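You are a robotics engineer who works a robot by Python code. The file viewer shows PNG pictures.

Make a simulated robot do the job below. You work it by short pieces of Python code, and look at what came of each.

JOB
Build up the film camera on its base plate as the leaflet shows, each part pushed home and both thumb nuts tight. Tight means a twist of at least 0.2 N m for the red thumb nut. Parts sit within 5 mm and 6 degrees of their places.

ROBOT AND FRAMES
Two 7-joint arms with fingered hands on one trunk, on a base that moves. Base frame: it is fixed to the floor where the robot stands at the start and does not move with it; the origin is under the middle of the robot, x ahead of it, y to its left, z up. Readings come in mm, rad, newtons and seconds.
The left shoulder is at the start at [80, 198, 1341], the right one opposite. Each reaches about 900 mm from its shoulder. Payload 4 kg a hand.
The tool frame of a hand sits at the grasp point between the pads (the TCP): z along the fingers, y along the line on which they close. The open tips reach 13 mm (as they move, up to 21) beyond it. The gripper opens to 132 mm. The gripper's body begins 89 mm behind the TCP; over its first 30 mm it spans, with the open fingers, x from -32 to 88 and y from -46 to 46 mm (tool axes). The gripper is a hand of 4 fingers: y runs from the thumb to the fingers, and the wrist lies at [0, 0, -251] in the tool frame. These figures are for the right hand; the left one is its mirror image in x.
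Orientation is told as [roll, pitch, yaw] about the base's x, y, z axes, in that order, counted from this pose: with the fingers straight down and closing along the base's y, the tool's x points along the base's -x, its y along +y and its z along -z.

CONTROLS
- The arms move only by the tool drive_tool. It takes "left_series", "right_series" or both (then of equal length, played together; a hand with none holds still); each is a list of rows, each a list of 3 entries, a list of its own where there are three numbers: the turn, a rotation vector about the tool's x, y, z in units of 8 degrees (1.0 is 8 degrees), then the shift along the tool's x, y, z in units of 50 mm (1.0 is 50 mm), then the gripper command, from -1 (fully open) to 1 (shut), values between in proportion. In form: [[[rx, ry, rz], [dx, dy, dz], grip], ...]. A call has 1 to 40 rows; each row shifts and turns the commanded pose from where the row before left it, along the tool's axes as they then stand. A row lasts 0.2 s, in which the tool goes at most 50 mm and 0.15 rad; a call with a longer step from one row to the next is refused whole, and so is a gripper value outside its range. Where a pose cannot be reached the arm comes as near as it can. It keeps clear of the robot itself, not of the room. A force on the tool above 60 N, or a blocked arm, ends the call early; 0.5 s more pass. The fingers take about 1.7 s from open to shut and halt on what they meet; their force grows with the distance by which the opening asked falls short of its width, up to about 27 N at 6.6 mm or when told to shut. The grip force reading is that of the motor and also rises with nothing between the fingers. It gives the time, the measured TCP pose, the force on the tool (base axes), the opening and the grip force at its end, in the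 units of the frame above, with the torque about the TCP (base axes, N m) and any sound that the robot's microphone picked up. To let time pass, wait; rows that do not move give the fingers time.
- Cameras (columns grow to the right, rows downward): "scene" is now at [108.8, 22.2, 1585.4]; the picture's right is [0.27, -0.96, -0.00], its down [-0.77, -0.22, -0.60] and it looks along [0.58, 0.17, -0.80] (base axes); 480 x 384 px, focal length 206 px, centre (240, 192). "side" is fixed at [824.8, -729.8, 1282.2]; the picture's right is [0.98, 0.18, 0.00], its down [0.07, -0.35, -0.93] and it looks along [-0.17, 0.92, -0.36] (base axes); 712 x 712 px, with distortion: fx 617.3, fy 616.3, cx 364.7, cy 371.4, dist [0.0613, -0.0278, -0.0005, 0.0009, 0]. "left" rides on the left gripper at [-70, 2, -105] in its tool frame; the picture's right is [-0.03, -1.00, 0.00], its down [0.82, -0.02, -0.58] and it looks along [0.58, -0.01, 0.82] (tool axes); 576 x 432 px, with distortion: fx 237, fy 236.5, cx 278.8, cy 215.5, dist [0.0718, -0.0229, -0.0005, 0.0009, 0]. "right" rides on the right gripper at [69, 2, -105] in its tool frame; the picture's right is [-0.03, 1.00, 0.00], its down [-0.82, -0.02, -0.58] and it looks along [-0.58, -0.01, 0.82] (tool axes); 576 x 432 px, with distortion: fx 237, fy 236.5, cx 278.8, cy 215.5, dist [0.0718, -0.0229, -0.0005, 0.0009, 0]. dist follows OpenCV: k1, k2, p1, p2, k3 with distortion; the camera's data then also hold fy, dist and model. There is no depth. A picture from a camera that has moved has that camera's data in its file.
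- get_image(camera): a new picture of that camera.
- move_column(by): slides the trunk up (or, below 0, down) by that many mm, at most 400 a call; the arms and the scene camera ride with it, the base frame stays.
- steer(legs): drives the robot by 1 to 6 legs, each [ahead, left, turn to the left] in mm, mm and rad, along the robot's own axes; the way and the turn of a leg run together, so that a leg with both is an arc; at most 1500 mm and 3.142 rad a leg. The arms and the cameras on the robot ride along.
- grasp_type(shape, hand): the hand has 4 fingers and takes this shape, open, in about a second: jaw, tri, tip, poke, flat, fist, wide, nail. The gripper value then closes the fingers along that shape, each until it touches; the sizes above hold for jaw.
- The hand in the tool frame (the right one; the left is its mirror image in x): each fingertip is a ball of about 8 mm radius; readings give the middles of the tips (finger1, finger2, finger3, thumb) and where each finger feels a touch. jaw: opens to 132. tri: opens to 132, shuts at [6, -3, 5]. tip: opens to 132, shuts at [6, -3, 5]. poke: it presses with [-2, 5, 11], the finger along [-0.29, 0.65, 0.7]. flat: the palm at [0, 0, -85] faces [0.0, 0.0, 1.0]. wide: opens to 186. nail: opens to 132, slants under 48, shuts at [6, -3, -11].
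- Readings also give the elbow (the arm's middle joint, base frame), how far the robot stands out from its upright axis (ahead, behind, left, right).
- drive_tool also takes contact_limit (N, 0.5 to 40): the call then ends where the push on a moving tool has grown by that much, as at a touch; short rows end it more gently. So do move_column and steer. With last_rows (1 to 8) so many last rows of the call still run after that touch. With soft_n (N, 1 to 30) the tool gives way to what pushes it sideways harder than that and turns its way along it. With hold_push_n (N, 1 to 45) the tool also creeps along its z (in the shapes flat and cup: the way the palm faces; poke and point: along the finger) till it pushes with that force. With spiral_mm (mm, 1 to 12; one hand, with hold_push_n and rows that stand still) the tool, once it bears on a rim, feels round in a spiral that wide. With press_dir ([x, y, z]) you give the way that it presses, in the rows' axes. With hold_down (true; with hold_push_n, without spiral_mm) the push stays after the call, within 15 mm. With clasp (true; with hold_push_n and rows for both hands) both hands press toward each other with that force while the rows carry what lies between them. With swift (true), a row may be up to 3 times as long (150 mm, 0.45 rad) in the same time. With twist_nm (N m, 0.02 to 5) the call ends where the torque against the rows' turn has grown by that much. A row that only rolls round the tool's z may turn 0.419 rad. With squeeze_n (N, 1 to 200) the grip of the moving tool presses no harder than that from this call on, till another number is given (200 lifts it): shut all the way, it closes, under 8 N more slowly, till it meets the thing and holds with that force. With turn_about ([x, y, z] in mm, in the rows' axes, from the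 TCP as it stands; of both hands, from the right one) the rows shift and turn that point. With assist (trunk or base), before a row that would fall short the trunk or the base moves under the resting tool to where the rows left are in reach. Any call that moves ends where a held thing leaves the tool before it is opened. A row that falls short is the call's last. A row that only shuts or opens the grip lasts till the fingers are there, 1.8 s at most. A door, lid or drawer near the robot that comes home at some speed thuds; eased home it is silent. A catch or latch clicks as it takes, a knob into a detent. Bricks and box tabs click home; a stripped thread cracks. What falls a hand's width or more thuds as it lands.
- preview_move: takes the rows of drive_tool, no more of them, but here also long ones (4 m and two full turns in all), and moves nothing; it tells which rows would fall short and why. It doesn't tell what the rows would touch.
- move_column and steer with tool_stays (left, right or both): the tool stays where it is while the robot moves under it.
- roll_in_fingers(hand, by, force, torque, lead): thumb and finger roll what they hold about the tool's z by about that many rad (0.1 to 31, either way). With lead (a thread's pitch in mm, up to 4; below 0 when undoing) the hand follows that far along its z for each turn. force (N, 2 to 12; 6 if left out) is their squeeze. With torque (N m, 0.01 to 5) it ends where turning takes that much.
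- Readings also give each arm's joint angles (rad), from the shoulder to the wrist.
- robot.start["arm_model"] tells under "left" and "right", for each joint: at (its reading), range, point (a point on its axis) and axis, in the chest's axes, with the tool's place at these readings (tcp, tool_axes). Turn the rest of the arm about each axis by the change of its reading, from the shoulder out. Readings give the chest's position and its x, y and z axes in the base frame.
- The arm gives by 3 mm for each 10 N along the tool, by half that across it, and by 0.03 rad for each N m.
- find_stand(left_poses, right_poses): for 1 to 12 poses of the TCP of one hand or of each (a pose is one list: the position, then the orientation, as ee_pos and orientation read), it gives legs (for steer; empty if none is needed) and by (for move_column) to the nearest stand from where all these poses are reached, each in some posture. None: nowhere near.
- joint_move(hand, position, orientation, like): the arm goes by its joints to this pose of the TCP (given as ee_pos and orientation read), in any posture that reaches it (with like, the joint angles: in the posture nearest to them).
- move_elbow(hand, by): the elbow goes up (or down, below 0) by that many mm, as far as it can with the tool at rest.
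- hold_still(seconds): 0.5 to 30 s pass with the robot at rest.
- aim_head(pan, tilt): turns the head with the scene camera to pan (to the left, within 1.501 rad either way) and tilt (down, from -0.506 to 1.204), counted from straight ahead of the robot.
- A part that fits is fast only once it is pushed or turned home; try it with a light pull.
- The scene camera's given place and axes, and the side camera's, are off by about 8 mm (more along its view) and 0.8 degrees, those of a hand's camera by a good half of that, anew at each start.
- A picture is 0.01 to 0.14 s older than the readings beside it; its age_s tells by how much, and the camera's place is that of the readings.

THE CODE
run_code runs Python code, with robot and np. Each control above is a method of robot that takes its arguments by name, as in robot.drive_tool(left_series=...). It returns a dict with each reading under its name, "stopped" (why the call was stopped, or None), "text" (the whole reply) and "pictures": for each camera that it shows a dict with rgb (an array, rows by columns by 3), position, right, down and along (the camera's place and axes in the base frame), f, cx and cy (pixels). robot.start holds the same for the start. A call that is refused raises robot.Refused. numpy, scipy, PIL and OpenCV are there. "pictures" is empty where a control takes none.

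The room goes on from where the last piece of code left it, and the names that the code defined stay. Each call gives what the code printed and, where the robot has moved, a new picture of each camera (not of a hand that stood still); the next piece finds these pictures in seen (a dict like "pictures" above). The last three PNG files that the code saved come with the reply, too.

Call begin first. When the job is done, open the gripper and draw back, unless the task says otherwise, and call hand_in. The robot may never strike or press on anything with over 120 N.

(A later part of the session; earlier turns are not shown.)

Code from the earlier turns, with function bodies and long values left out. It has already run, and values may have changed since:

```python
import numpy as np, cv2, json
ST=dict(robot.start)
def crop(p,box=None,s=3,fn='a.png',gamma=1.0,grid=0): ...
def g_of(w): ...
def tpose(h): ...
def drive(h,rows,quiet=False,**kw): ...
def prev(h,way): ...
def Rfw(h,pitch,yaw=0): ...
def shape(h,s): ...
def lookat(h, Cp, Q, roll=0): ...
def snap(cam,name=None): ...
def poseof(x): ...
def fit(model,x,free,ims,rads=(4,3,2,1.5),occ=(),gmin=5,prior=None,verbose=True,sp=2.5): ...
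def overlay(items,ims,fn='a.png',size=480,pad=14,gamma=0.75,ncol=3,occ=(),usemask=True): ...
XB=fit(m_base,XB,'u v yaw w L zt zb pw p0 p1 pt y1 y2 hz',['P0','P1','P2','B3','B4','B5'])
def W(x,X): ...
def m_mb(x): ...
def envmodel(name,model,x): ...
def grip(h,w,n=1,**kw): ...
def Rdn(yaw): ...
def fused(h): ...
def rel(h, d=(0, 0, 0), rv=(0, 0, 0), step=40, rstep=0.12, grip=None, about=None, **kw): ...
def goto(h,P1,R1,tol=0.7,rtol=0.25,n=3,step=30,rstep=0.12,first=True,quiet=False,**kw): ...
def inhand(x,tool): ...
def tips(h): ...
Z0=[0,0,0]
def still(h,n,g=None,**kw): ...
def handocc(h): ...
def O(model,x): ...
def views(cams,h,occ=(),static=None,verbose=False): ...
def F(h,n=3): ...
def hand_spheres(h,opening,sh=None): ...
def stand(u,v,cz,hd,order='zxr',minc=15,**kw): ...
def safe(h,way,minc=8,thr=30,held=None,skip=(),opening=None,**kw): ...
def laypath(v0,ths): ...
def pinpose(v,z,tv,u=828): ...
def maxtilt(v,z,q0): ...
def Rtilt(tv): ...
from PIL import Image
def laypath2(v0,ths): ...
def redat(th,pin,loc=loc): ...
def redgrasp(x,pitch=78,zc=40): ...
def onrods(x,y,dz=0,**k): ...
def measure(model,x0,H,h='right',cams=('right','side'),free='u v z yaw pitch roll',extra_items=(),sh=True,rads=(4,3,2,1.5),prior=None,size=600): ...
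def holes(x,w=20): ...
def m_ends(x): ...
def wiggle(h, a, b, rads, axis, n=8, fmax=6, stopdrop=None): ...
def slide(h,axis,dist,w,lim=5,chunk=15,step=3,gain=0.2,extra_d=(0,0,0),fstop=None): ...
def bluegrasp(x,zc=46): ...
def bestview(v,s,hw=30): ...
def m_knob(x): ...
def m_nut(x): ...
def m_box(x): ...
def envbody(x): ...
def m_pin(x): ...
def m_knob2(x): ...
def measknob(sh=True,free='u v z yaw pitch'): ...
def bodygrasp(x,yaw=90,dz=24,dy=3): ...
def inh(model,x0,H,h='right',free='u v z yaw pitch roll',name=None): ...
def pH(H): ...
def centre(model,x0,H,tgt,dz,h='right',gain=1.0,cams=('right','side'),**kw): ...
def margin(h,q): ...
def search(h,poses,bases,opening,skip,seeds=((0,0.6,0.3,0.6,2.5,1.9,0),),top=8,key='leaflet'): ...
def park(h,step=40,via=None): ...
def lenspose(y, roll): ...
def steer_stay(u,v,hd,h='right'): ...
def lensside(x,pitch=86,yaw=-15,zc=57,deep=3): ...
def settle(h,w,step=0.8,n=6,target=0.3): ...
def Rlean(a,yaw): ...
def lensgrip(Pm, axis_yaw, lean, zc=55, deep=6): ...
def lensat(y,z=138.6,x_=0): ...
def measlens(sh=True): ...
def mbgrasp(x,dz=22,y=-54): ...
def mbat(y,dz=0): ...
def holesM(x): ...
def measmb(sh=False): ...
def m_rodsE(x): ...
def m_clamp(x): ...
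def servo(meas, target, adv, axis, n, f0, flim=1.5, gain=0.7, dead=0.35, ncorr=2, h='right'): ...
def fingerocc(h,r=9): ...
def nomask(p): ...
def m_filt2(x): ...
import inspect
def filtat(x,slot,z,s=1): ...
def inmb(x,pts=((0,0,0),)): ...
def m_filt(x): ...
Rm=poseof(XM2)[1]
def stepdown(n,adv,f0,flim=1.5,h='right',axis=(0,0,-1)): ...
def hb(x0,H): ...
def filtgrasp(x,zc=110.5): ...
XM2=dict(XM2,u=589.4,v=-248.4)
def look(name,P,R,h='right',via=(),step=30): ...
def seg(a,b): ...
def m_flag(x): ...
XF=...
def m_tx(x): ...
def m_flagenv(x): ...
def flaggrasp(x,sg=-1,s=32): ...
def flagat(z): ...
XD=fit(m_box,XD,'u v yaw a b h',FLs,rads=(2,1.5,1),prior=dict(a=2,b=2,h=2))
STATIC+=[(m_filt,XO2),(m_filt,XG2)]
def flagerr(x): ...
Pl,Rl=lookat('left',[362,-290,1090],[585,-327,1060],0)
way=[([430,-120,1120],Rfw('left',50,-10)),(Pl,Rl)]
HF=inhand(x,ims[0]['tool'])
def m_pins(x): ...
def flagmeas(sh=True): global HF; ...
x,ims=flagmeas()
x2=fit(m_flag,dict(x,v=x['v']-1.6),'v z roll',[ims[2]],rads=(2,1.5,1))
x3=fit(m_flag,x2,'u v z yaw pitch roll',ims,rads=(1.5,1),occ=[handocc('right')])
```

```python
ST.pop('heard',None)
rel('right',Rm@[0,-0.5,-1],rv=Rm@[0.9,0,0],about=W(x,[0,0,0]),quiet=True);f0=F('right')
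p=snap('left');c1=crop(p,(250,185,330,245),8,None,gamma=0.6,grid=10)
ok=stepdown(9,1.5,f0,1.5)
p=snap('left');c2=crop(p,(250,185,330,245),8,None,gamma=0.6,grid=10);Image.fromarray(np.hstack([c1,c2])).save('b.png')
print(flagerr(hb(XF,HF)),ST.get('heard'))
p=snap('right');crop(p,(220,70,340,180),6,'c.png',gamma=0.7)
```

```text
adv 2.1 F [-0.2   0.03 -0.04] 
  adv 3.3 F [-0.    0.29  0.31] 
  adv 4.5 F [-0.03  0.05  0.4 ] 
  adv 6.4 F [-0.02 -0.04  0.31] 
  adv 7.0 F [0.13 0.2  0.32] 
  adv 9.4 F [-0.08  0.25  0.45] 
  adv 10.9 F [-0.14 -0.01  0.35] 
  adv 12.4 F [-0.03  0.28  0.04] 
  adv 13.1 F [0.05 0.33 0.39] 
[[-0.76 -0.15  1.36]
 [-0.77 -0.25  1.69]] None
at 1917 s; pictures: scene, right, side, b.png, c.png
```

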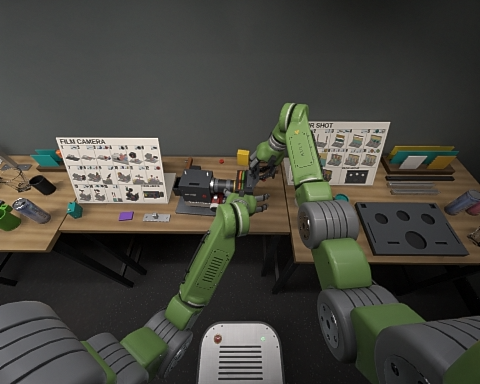

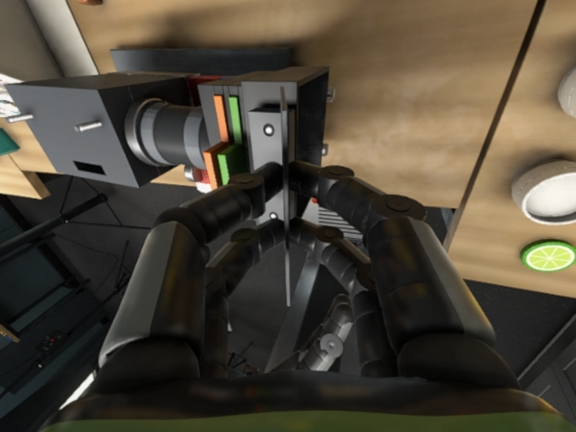

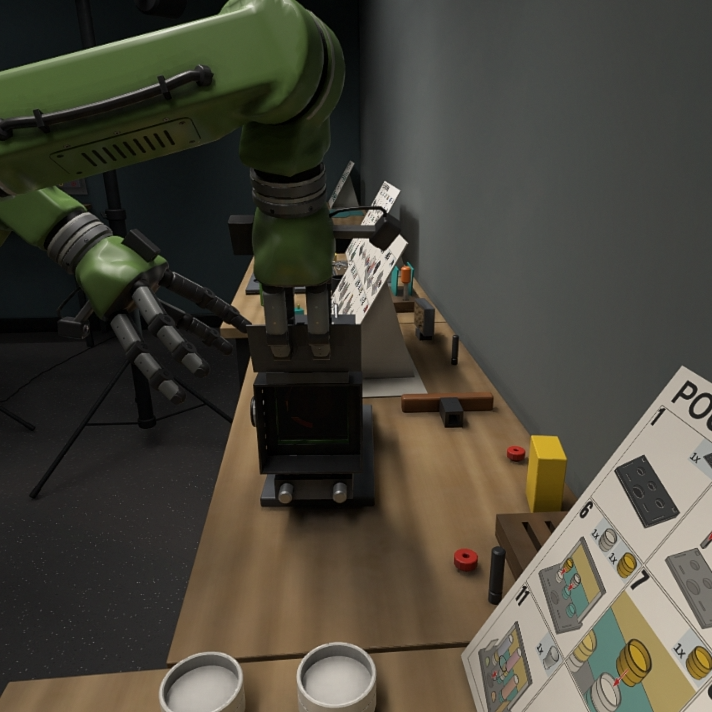

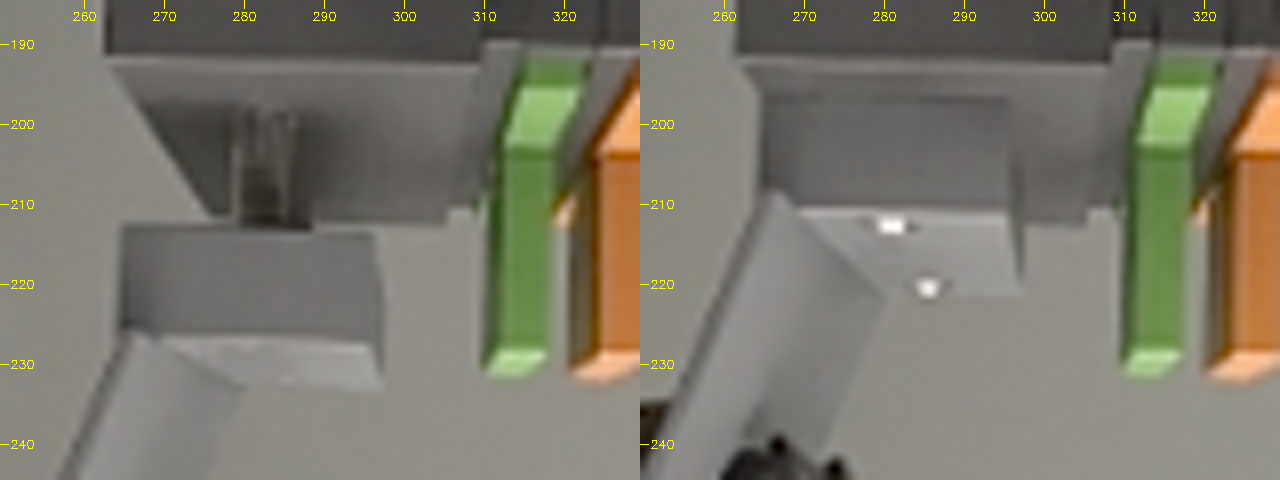

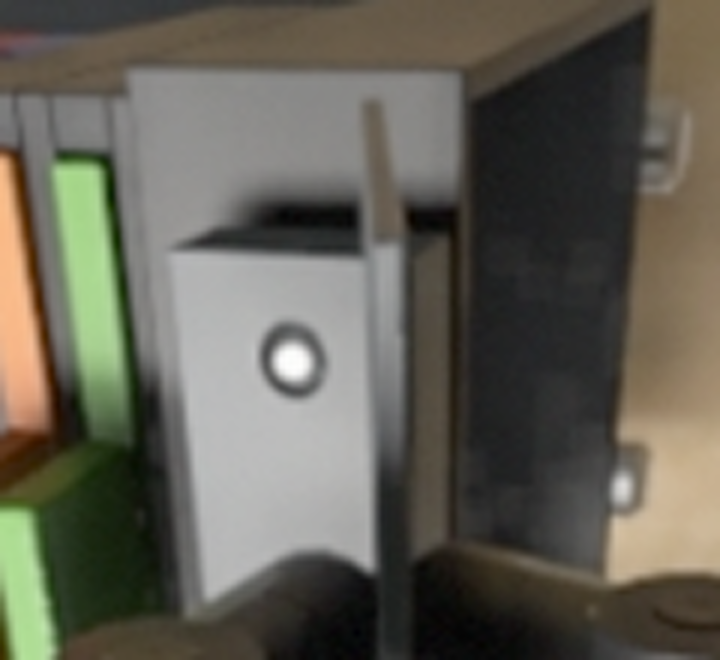

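```python
print({k:round(v,1) for k,v in XB.items()})
for i in range(12):
    r=rel('right',Rm@[0.1,0.1,-1.0],quiet=True);f=F('right')-f0;print(flagerr(hb(XF,HF)).mean(0).round(1),f,ST.get('heard'))
    if f[2]>10 or ST.get('heard'): break
p=snap('left');crop(p,(240,170,340,250),8,'b.png',gamma=0.6,grid=10)
```

```text
{'u': 595.5, 'v': -172.0, 'z': 859.5, 'yaw': -4.6, 'w': 92.1, 'L': 120.2, 'zt': 68.8, 'zb': 39.0, 'pw': 136.5, 'p0': -108.6, 'p1': 168.3, 'pt': 11.8, 'y1': 30.1, 'y2': 100.8, 'ph': 11, 'pr': 4, 'hs': 60, 'hz': 54.0, 'hr': 8}
[-0.5 -0.4  1.1] [-0.09 -0.08  1.85] None
[-0.  -0.5 -0.2] [-0.34 -0.54  4.5 ] None
[ 0.3 -0.2 -0. ] [-0.58 -1.2   6.42] None
[ 0.5 -0.2 -0.1] [-1.45 -1.01  7.49] None
[ 0.2 -0.2 -0.2] [-0.66 -1.37  9.19] None
[ 0.5 -0.3 -0.2] [-1.23 -1.58  9.53] None
[ 0.7 -0.2 -0.3] [-1.65 -1.53 11.09] None
at 1925 s; pictures: scene, side, b.png
```

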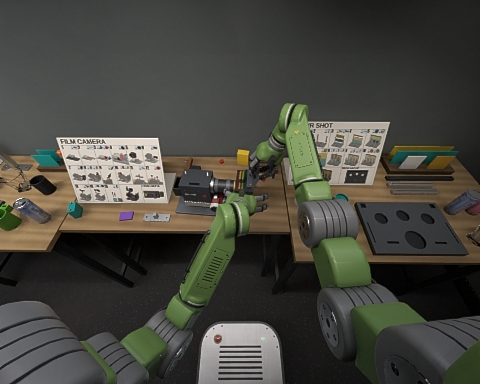

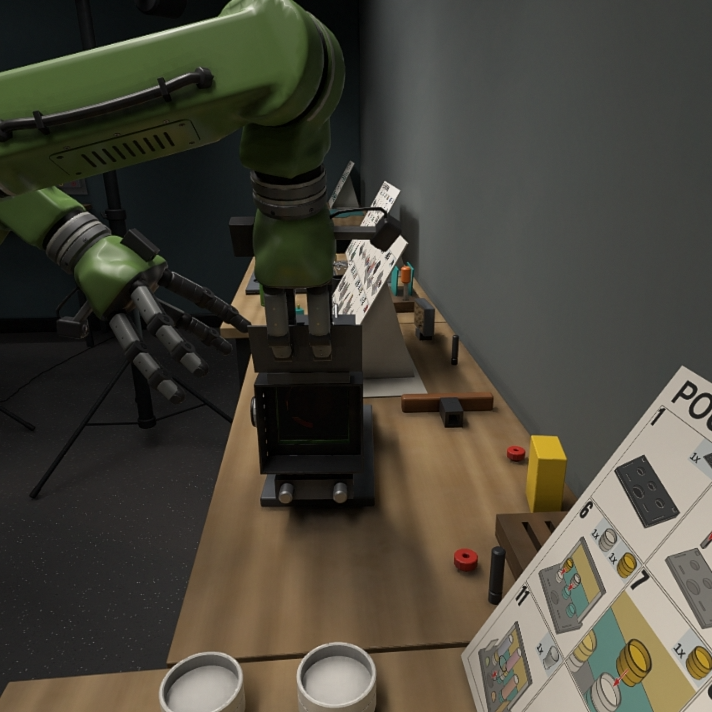

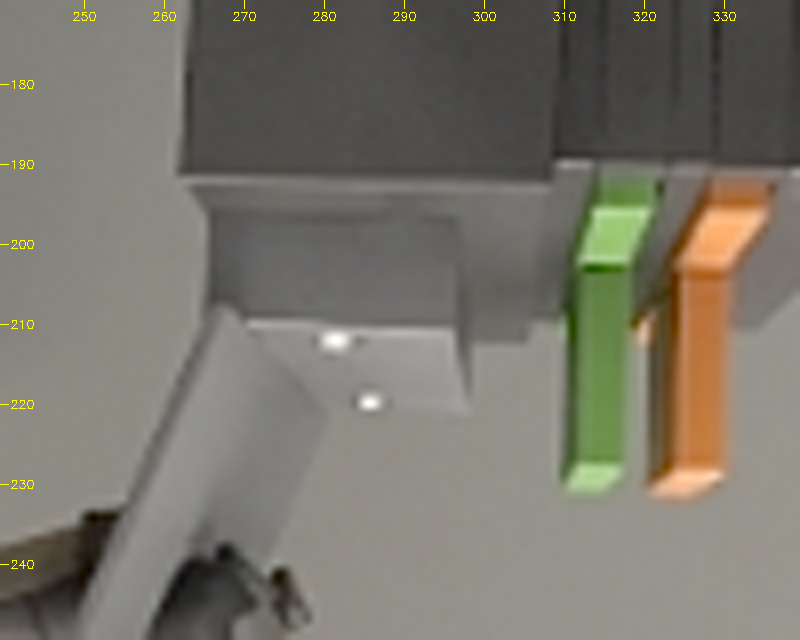

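```python
for i in range(5):
    rel('right',Rm@[-0.15,-0.1,1.4],quiet=True);f=F('right')-f0;print(f)
    if f[2]<2: break
grip('right',30,n=2,squeeze_n=200,quiet=True);tips('right')
P,R=tpose('right');rel('right',-R[:,2]*55,step=8,quiet=True)
XF2=flagat(0);envmodel('flag',m_flagenv,XF2)
ims,oc=views(['right','side','left'],'right')
x=fit(m_flag,XF2,'u v z yaw pitch roll',ims,occ=oc+[O(m_mb,XM2)],rads=(2,1.5,1),prior=dict(u=1,v=1,z=1,yaw=1,pitch=1,roll=2));print(flagerr(x),x['roll'])
crop(ims[2],(220,0,500,290),4,'b.png',gamma=0.6,grid=20)
```

```text
[-0.54 -1.26  9.68]
[-0.98 -0.49  5.89]
[-0.   -0.37  4.87]
[-0.07 -0.1   3.3 ]
[0.54 0.1  1.16]
tips [[18.4, 23.1, 4.9], [-17.5, 23.6, 5.9], [-18.2, -22.8, 5.0], [18.1, -22.6, 5.0]] touch None
u=583.4(0.2) v=-328.4(0.1) z=1047.2(0.2) yaw=-4.4(0.1) pitch=-0.7(0.2) roll=-0.7(0.1) | n,med: [(259, 0.3), (210, 0.43), (156, 0.45)]
[[ 0.05 -1.11 -0.57]
 [ 0.05 -0.85  0.4 ]] -0.7072464309148329
at 1934 s; pictures: scene, right, side, b.png
```

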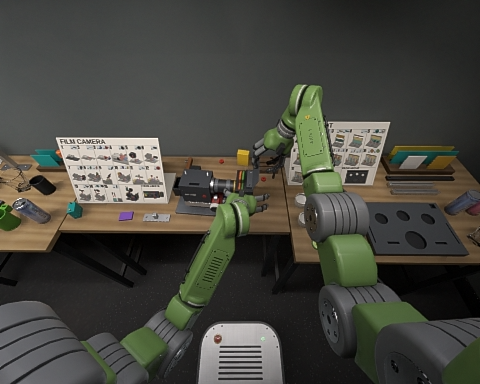

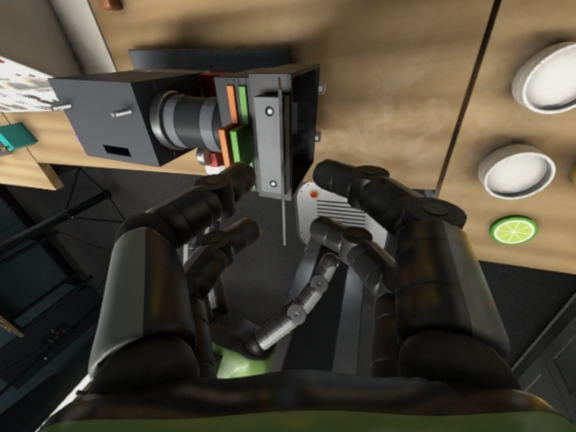

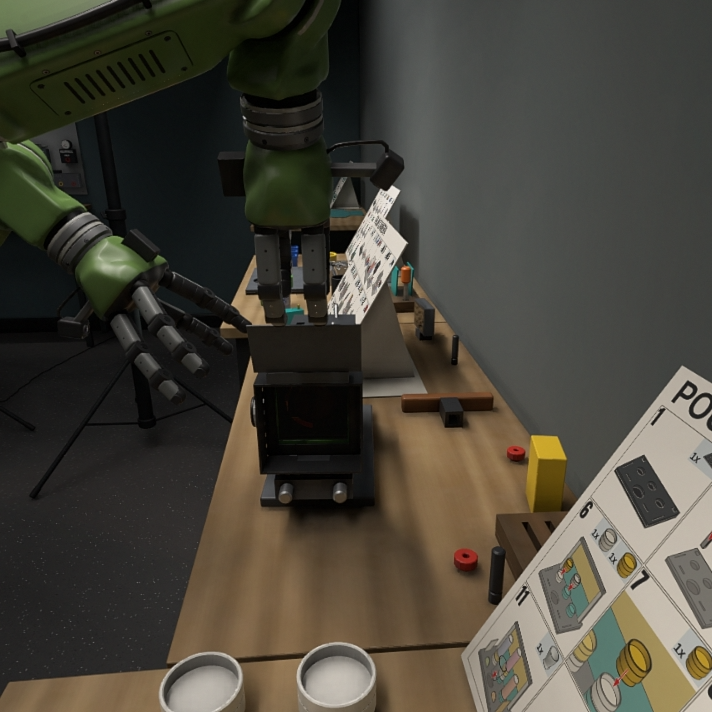

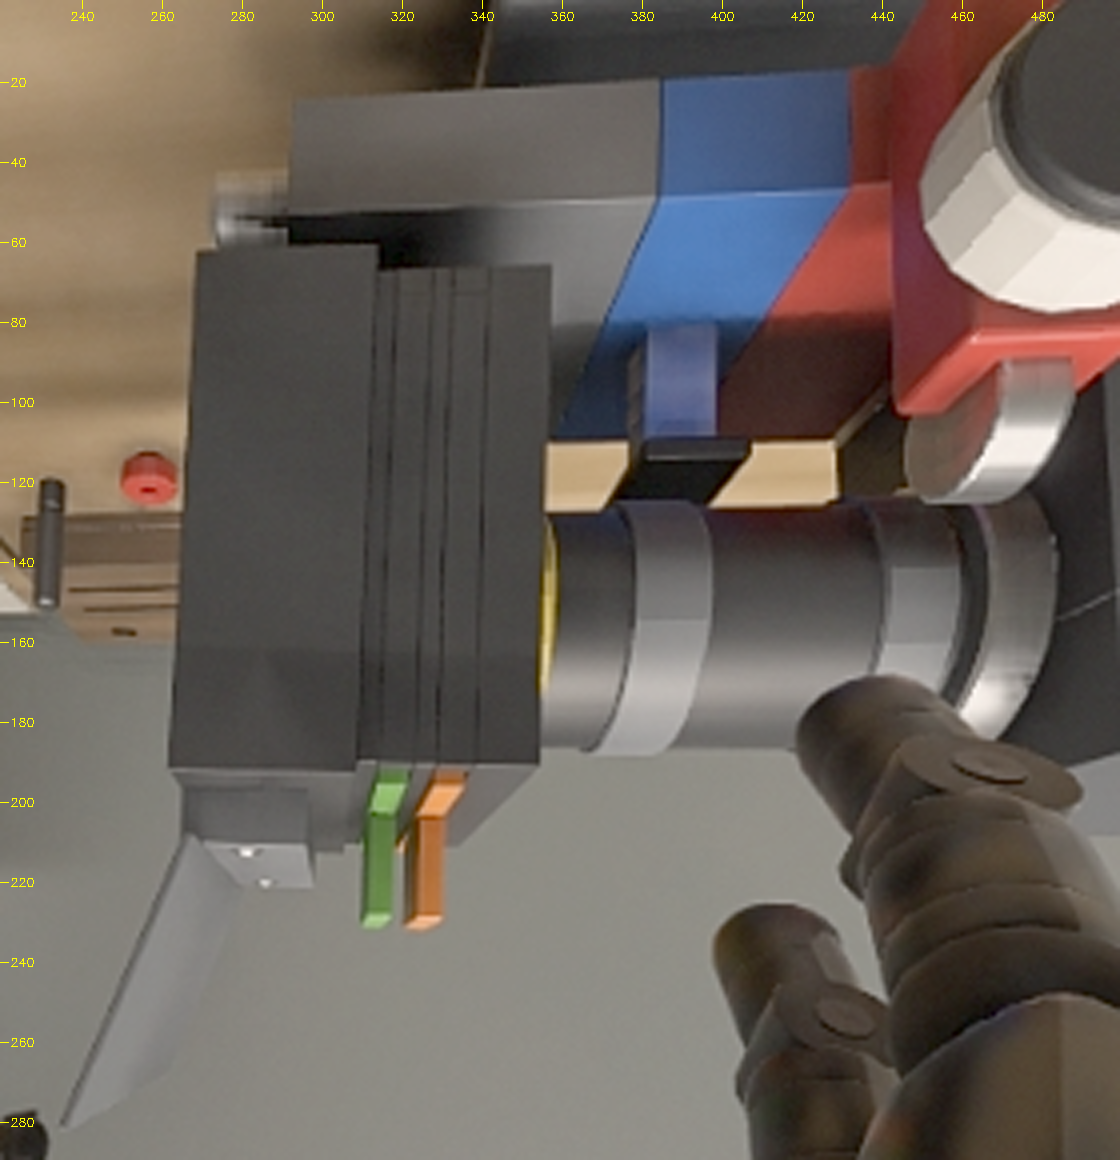

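```python
XF2=dict(XF2,v=XF2['v']-0.5);STATIC+=[(m_flag,XF2)]
park('left',via=[([430,-120,1120],Rfw('left',50,-10))])
safe('right',[([520,-440,1130],Rdn(120)),([470,-440,1100],Rdn(90))],step=30,quiet=True)
stand(-45,270,1430,0,'x')
grip('right',132,n=1,quiet=True)
look('CD0',[515,215,935],Rdn(97))
look('CD1',[505,215,925],Rdn(170))
look('CD2',[520,200,925],Rdn(0),via=[([510,215,940],Rdn(90))])
look('CD3',[510,205,925],Rdn(-70))
overlay([(m_box,XD)],['CD0','CD1','CD2','CD3'],'a.png',size=600,ncol=2,pad=25)
```

```text
check left IKfail [] near {} q_end [ 0.44 -0.49  0.98  2.1   2.18  2.62  0.39]
check right IKfail [] near {'flag': (20, 0, 'finger')} q_end [-0.11 -0.12  1.43  0.7   2.01  2.68 -1.01]
base check {('right', 'flag'): 10}
Traceback (most recent call last):
  File "code257", line 4, in <module>
    stand(-45,270,1430,0,'x')
    ~~~~~^^^^^^^^^^^^^^^^^^^^
  File "code85", line 26, in stand
    if w and min(w.values())<minc: raise Stop('base check')
                                   ^^^^^^^^^^^^^^^^^^^^^^^^
Stop: base check
at 1940 s; pictures: scene, right, left, side
```

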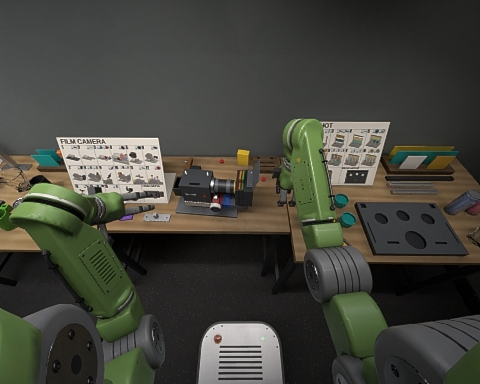

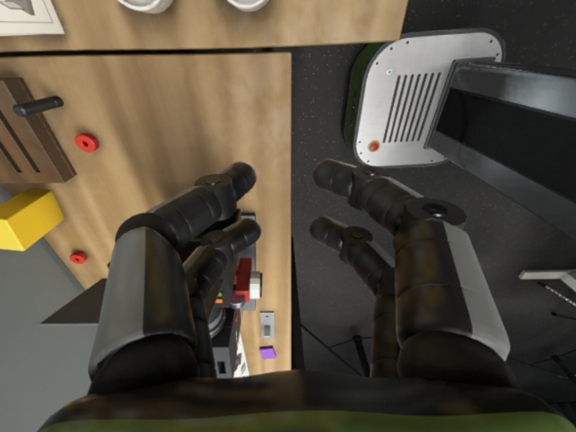

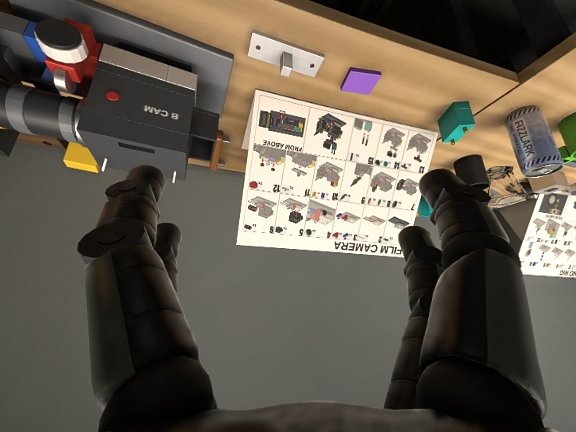

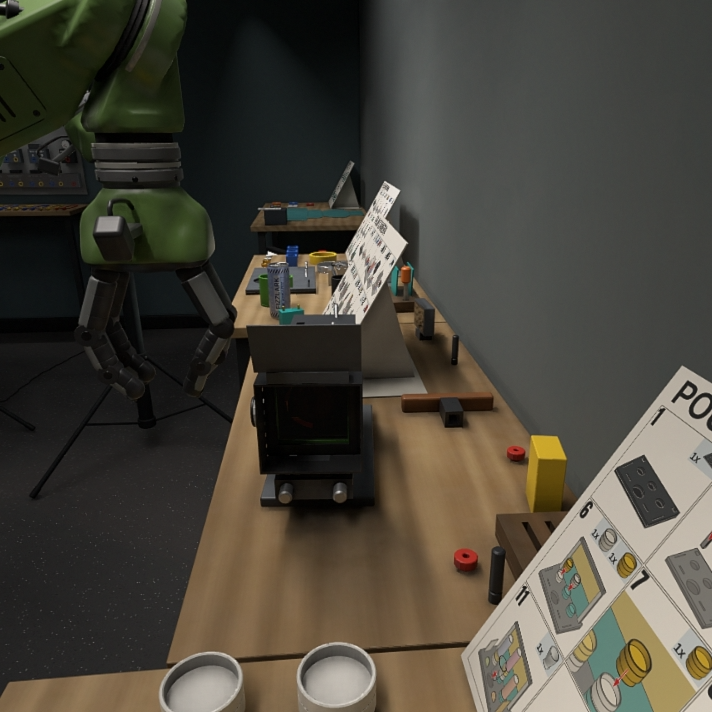

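```python
safe('right',[([425,-440,1080],Rdn(90))],step=25,quiet=True)
stand(-45,270,1430,0,'x')
grip('right',132,n=1,quiet=True)
look('CD0',[505,215,935],Rdn(97),via=[([470,200,1000],Rdn(97))])
look('CD1',[505,215,925],Rdn(165))
look('CD2',[520,200,925],Rdn(0),via=[([505,215,940],Rdn(90))])
look('CD3',[505,205,925],Rdn(-70))
overlay([(m_box,XD)],['CD0','CD1','CD2','CD3'],'a.png',size=600,ncol=2,pad=25)
```

```text
check right IKfail [] near {} q_end [-0.12 -0.38  1.52  0.85  2.04  2.65 -0.97]
base check {}
stand (array([-52.23, 261.16,   0.  ]), np.float64(0.7448451336700677)) 1434.6
check right IKfail [] near {} q_end [-0.3   0.18  0.72  0.76  2.45  2.05 -0.5 ]
check right IKfail [] near {'leaflet': (28, 0, 'finger'), 'topplate': (12, 0, 'finger')} q_end [-0.3   0.16  0.81  0.64  2.5   1.96 -1.64]
check right IKfail [] near {'topplate': (12, 1, 'finger'), 'leaflet': (29, 1, 'finger')} q_end [-0.26  0.31  0.47  0.9   2.44  2.07  1.15]
check right IKfail [] near {'topplate': (12, 0, 'finger'), 'leaflet': (26, 0, 'finger')} q_end [-0.28  0.3   0.37  1.07  2.39  2.15  2.34]
at 1963 s; pictures: scene, right, left, side, a.png
```

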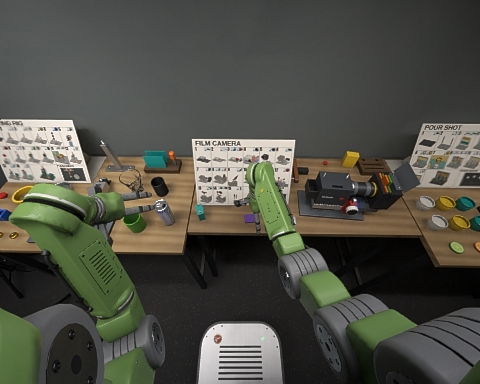

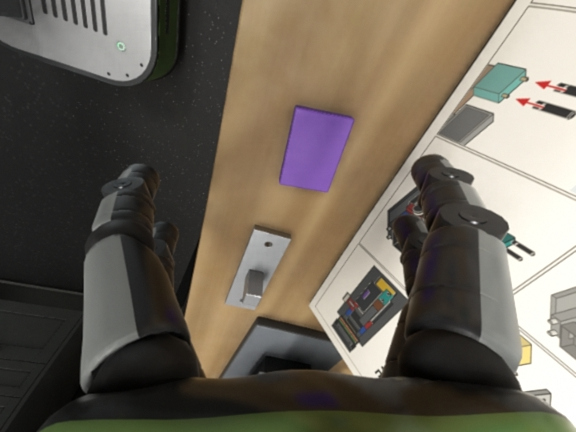

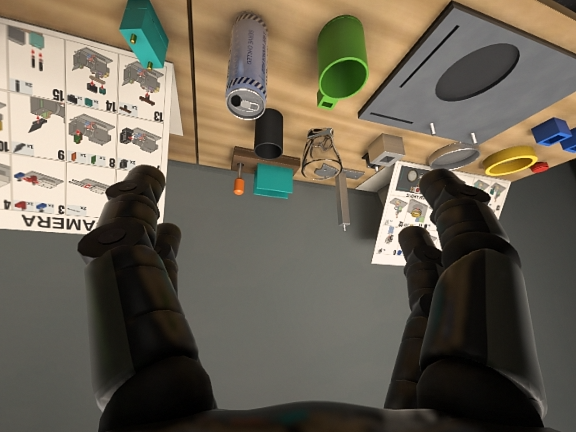

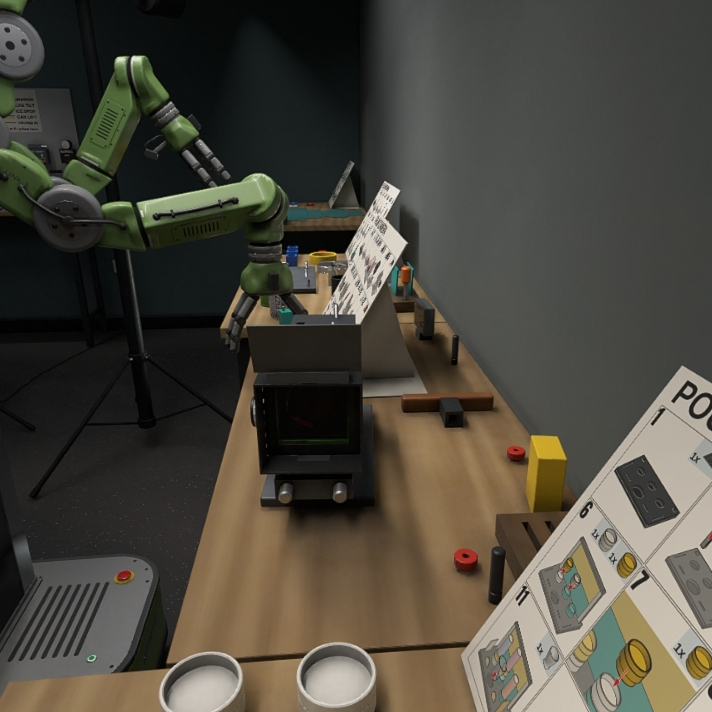

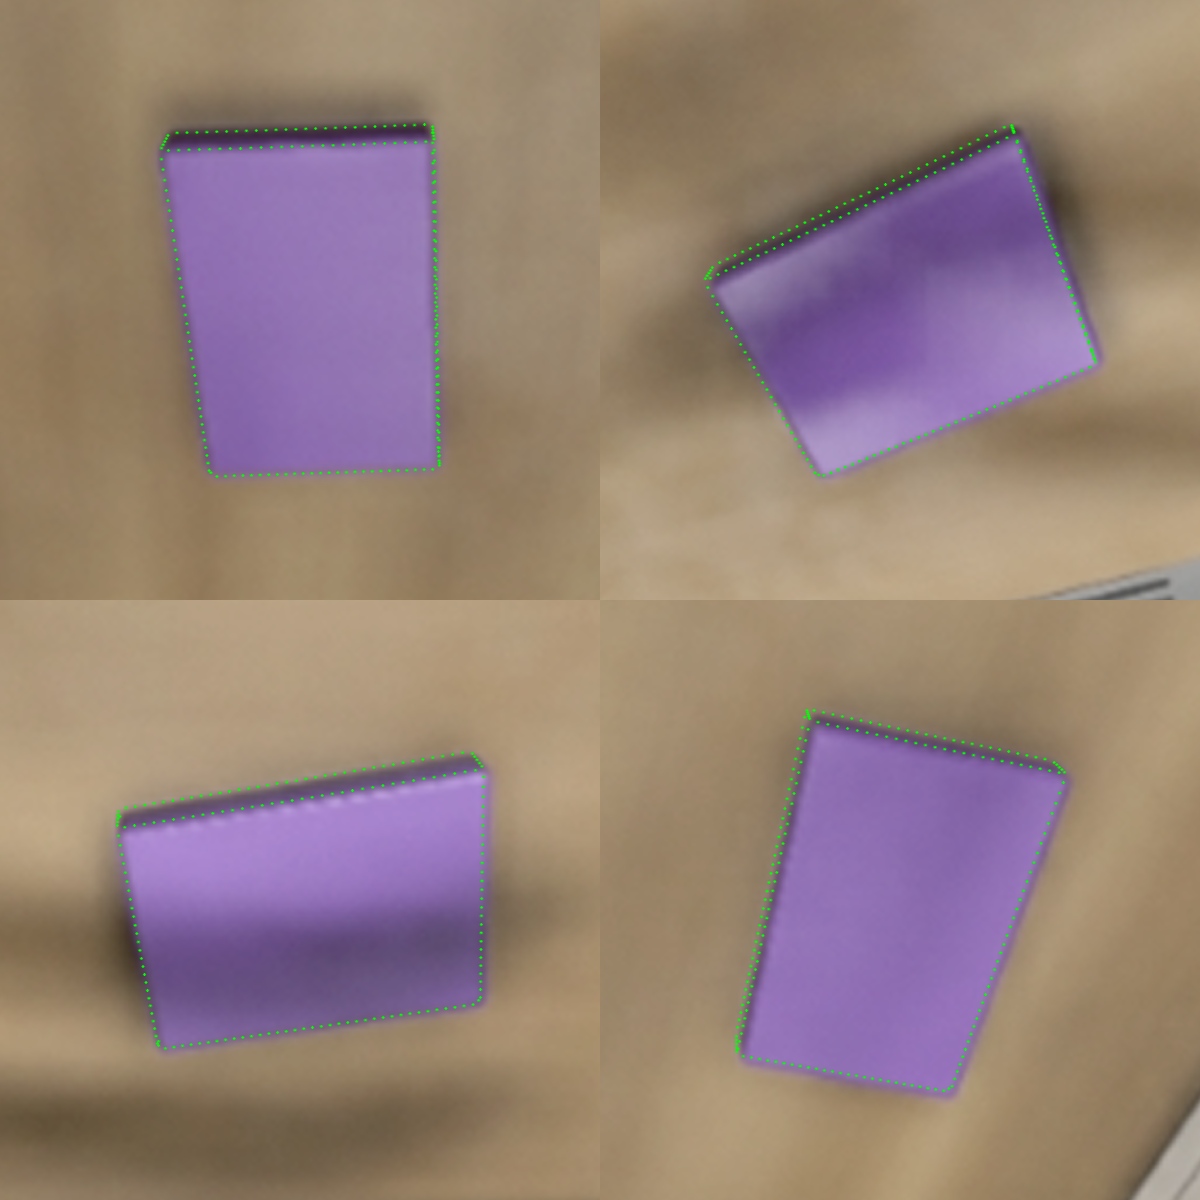

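```python
XD=fit(m_box,XD,'u v yaw a b h',['CD0','CD1','CD2','CD3'],rads=(2,1.5,1),prior=dict(a=2,b=2,h=2));envmodel('card',m_box,XD)
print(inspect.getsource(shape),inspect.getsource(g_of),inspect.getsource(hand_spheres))
safe('right',[([495,205,960],Rdn(0)),([480,205,1000],Rdn(97))],step=30,quiet=True)
shape('right','nail');tips('right')
ims=[]
for w in (60,48,40):
    grip('right',w,n=2,quiet=True);print(w,ST['right_opening']);tips('right')
    ims.append(np.vstack([crop(snap('right'),(170,120,400,300),2,None,gamma=0.7),cv2.resize(crop(snap('side'),(205,235,305,335),4,None,gamma=0.6),(460,460))]))
Image.fromarray(np.hstack(ims)).save('a.png')
```

```text
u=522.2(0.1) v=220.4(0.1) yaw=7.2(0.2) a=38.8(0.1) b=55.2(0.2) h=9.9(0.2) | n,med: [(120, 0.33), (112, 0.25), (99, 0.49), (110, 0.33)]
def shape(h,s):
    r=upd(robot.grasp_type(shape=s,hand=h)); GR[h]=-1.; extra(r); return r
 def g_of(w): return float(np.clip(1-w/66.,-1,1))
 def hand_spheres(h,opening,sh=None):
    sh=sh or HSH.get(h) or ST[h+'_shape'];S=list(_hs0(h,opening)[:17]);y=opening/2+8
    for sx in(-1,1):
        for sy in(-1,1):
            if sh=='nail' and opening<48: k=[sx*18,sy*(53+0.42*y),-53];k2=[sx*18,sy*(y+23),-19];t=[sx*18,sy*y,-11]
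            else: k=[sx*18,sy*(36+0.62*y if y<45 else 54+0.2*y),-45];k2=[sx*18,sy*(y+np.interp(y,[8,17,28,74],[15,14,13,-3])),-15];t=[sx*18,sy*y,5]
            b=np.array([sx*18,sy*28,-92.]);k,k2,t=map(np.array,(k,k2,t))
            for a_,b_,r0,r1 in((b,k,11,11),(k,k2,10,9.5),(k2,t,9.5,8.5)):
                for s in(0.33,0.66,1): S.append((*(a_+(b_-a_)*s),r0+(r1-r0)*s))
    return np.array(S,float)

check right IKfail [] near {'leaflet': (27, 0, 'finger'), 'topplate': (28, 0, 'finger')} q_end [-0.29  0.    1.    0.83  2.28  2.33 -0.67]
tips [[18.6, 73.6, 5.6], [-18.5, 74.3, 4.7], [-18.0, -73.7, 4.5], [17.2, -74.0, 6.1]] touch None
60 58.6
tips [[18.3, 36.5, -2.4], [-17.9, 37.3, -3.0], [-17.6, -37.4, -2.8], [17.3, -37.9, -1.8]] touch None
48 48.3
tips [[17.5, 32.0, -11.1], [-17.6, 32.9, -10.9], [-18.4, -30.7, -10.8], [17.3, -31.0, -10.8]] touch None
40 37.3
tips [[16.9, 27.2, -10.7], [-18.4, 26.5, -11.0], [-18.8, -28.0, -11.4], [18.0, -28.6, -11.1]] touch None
at 1974 s; pictures: scene, right, side, a.png
```

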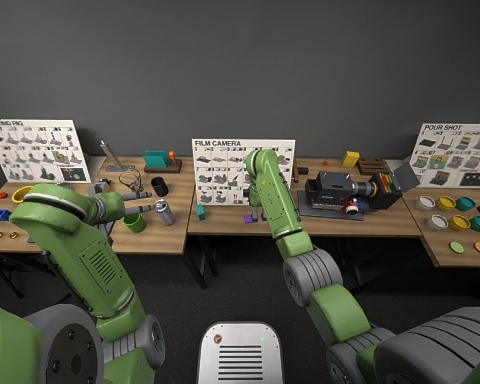

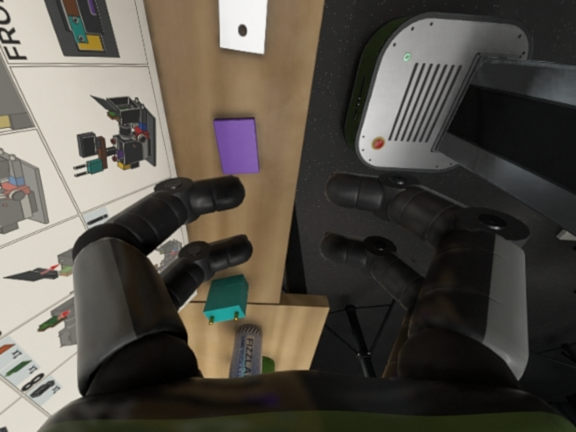

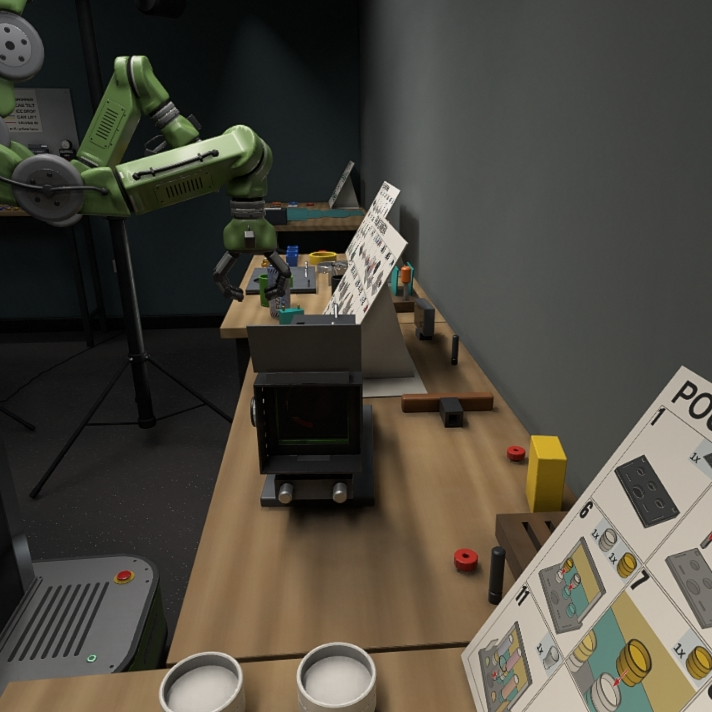

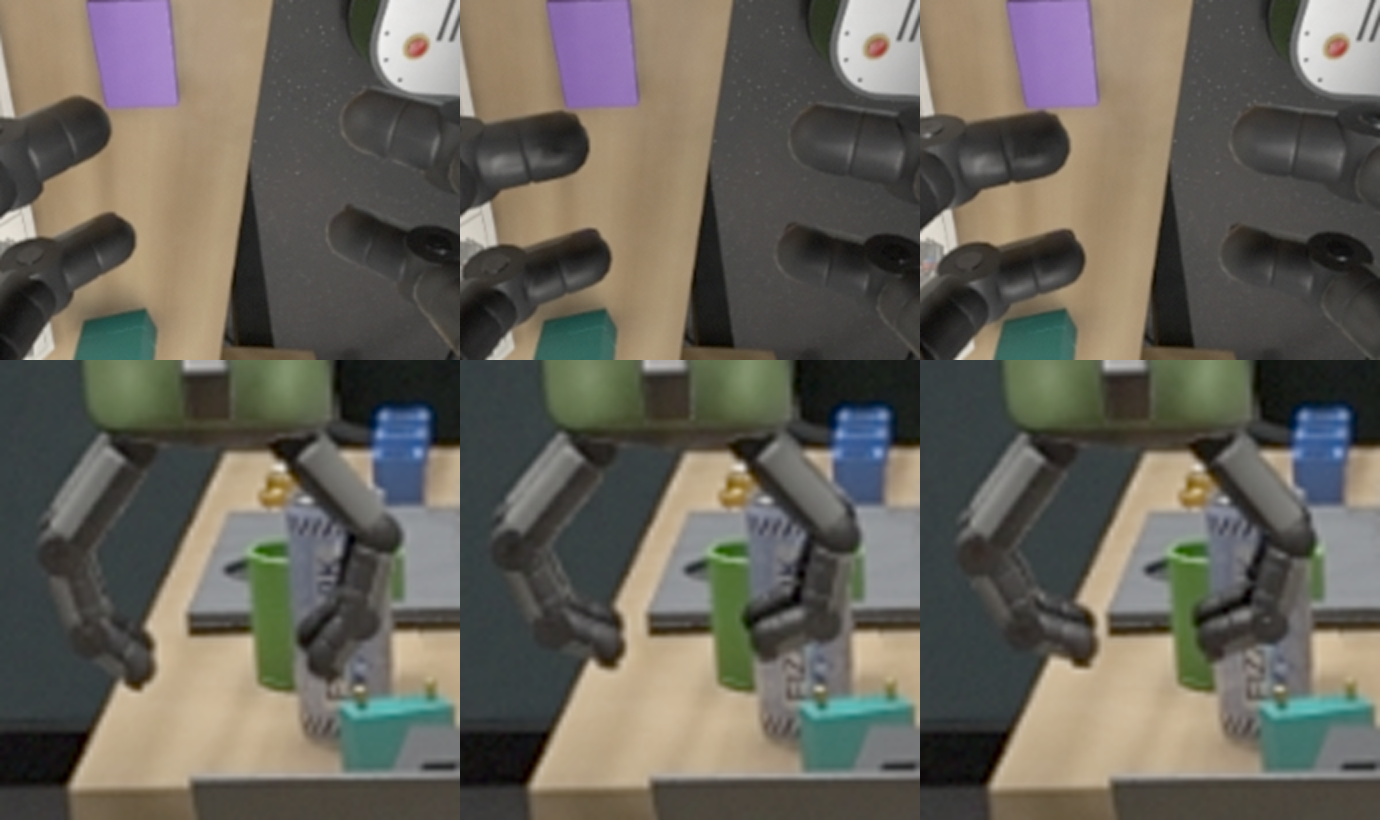

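```python
grip('right',47.5,n=2,quiet=True);tips('right')
def cardgrasp(x,e=12.5):
    Pm,Rm=poseof(x);R=Rm@Rdn(90);c=W(x,[0,-(x['b']/2-e),0]);return c+R[:,0]*18,R
Pg,Rg=cardgrasp(XD);print(Pg)
safe('right',[(Pg+[0,0,30],Rg)],step=20,quiet=True,skip=('card',))
goto('right',Pg+[0,0,16],Rg,n=1,step=6)
p=snap('right','CD4');x=fit(m_box,XD,'u v yaw',[p],rads=(2,1.5,1));P,R=fused('right');print(R.T@(W(x,[0,0,0])-P))
crop(p,(170,140,400,320),4,'a.png',gamma=0.7)
```

```text
tips [[17.8, 31.0, -10.8], [-17.8, 32.0, -10.5], [-17.9, -32.1, -10.3], [17.6, -32.3, -10.7]] touch None
[526.39 187.52 859.5 ]
check right IKfail [] near {'topplate': (10, 0, 'finger'), 'table': (16, 0, 'finger'), 'leaflet': (25, 0, 'finger'), 'leafletfoot': (24, 0, 'finger')} q_end [-0.23  0.31  0.56  0.66  2.56  1.84 -0.46]
right at [526.76 187.56 875.12] err [-0.36 -0.04  0.38] [-0.03 -0.13 -0.1 ] F [ 0.47 -1.28 -0.4 ] q [-0.23  0.33  0.51  0.65  2.58  1.8  -0.44] chestz 1432.6
u=522.4(0.1) v=220.6(0.2) yaw=7.7(0.4) | n,med: [(98, 0.27)]
[-33.28   0.08  15.64]
at 1979 s; pictures: scene, right, side, a.png
```

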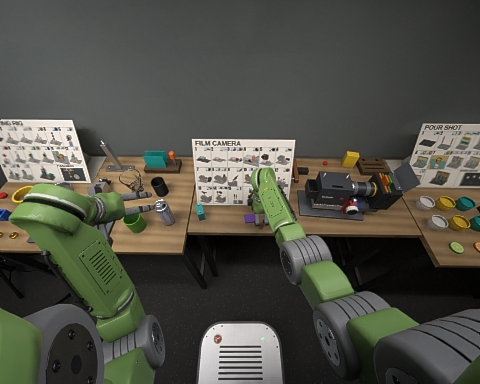

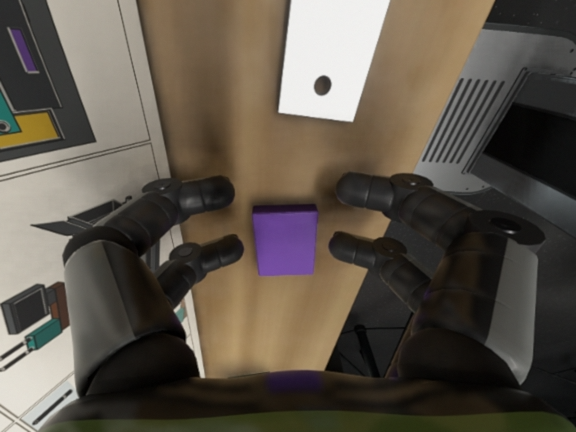

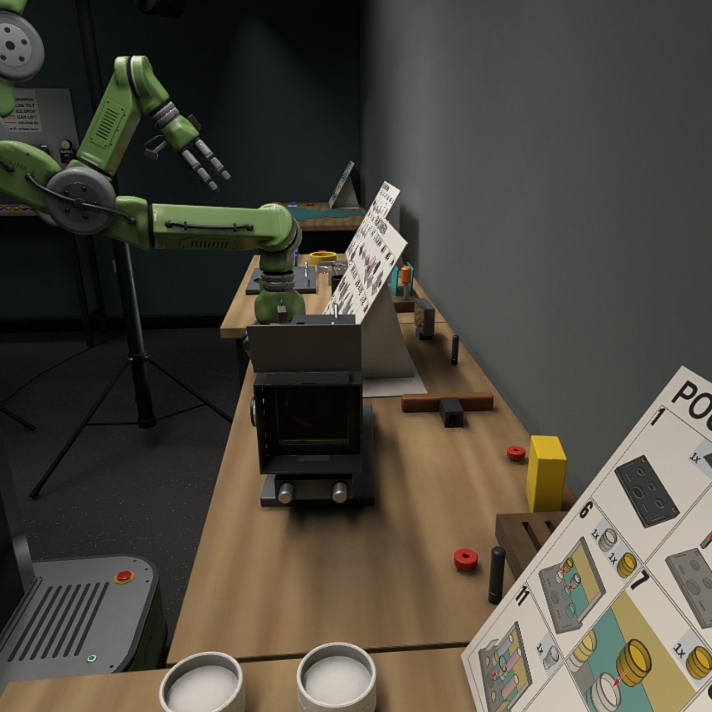

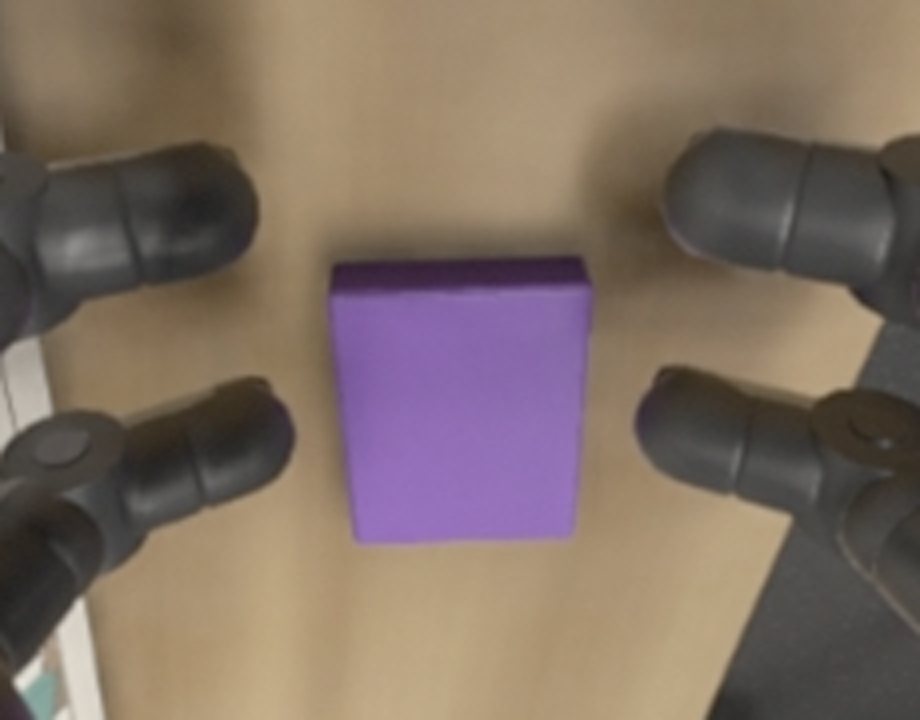

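```python
f0=F('right')
rel('right',[0,0,-11],step=3,contact_limit=2,quiet=True)
for i in range(10):
    f=F('right')-f0;print(fused('right')[0],f)
    if f[2]>2.2: break
    rel('right',[0,0,-1.3],quiet=True)
tips('right')
r=drive('right',[[Z0,Z0,1.]]*3,squeeze_n=5,hold_push_n=3);tips('right');print(fused('right')[0])
p=snap('right','CD5');crop(p,(170,140,400,320),4,'a.png',gamma=0.7)
```

```text
[526.15 188.01 864.37] [ 0.17 -0.32 -0.05]
[526.98 188.59 864.15] [-0.16 -0.33  0.41]
[526.82 187.69 861.68] [ 0.14 -0.45  0.22]
[525.24 187.49 860.2 ] [ 0.15 -0.15 -0.2 ]
[525.34 188.15 859.75] [-0.1  -0.31 -0.13]
[525.56 187.7  858.03] [ 0.2  -0.18 -0.2 ]
[526.23 186.69 856.89] [ 0.01 -0.19  0.76]
[526.29 187.43 856.84] [-0.03 -0.98  3.24]
tips [[17.7, 30.7, -10.8], [-17.8, 32.0, -10.5], [-19.0, -31.5, -11.4], [17.6, -32.3, -10.7]] touch None
right T-pos [525.95 187.15 857.8 ] ori [ 0.06 -0.11 97.29] F [ 0.6  -0.07  1.7 ] M [ 0.01 -0.01 -0.01] open 28.2 gf 0.0 q [-0.23  0.37  0.44  0.62  2.62  1.72 -0.4 ] 
tips [[17.6, 12.7, -10.5], [-18.5, 27.1, -11.1], [-18.0, -27.4, -11.0], [18.9, -19.2, -10.2]] touch [None, [-18.2, 22.7, -6.6], [-18.7, -22.1, -6.8], [17.9, -19.6, -3.0]]
[526.37 187.73 856.42]
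at 1992 s; pictures: scene, right, side, a.png
```

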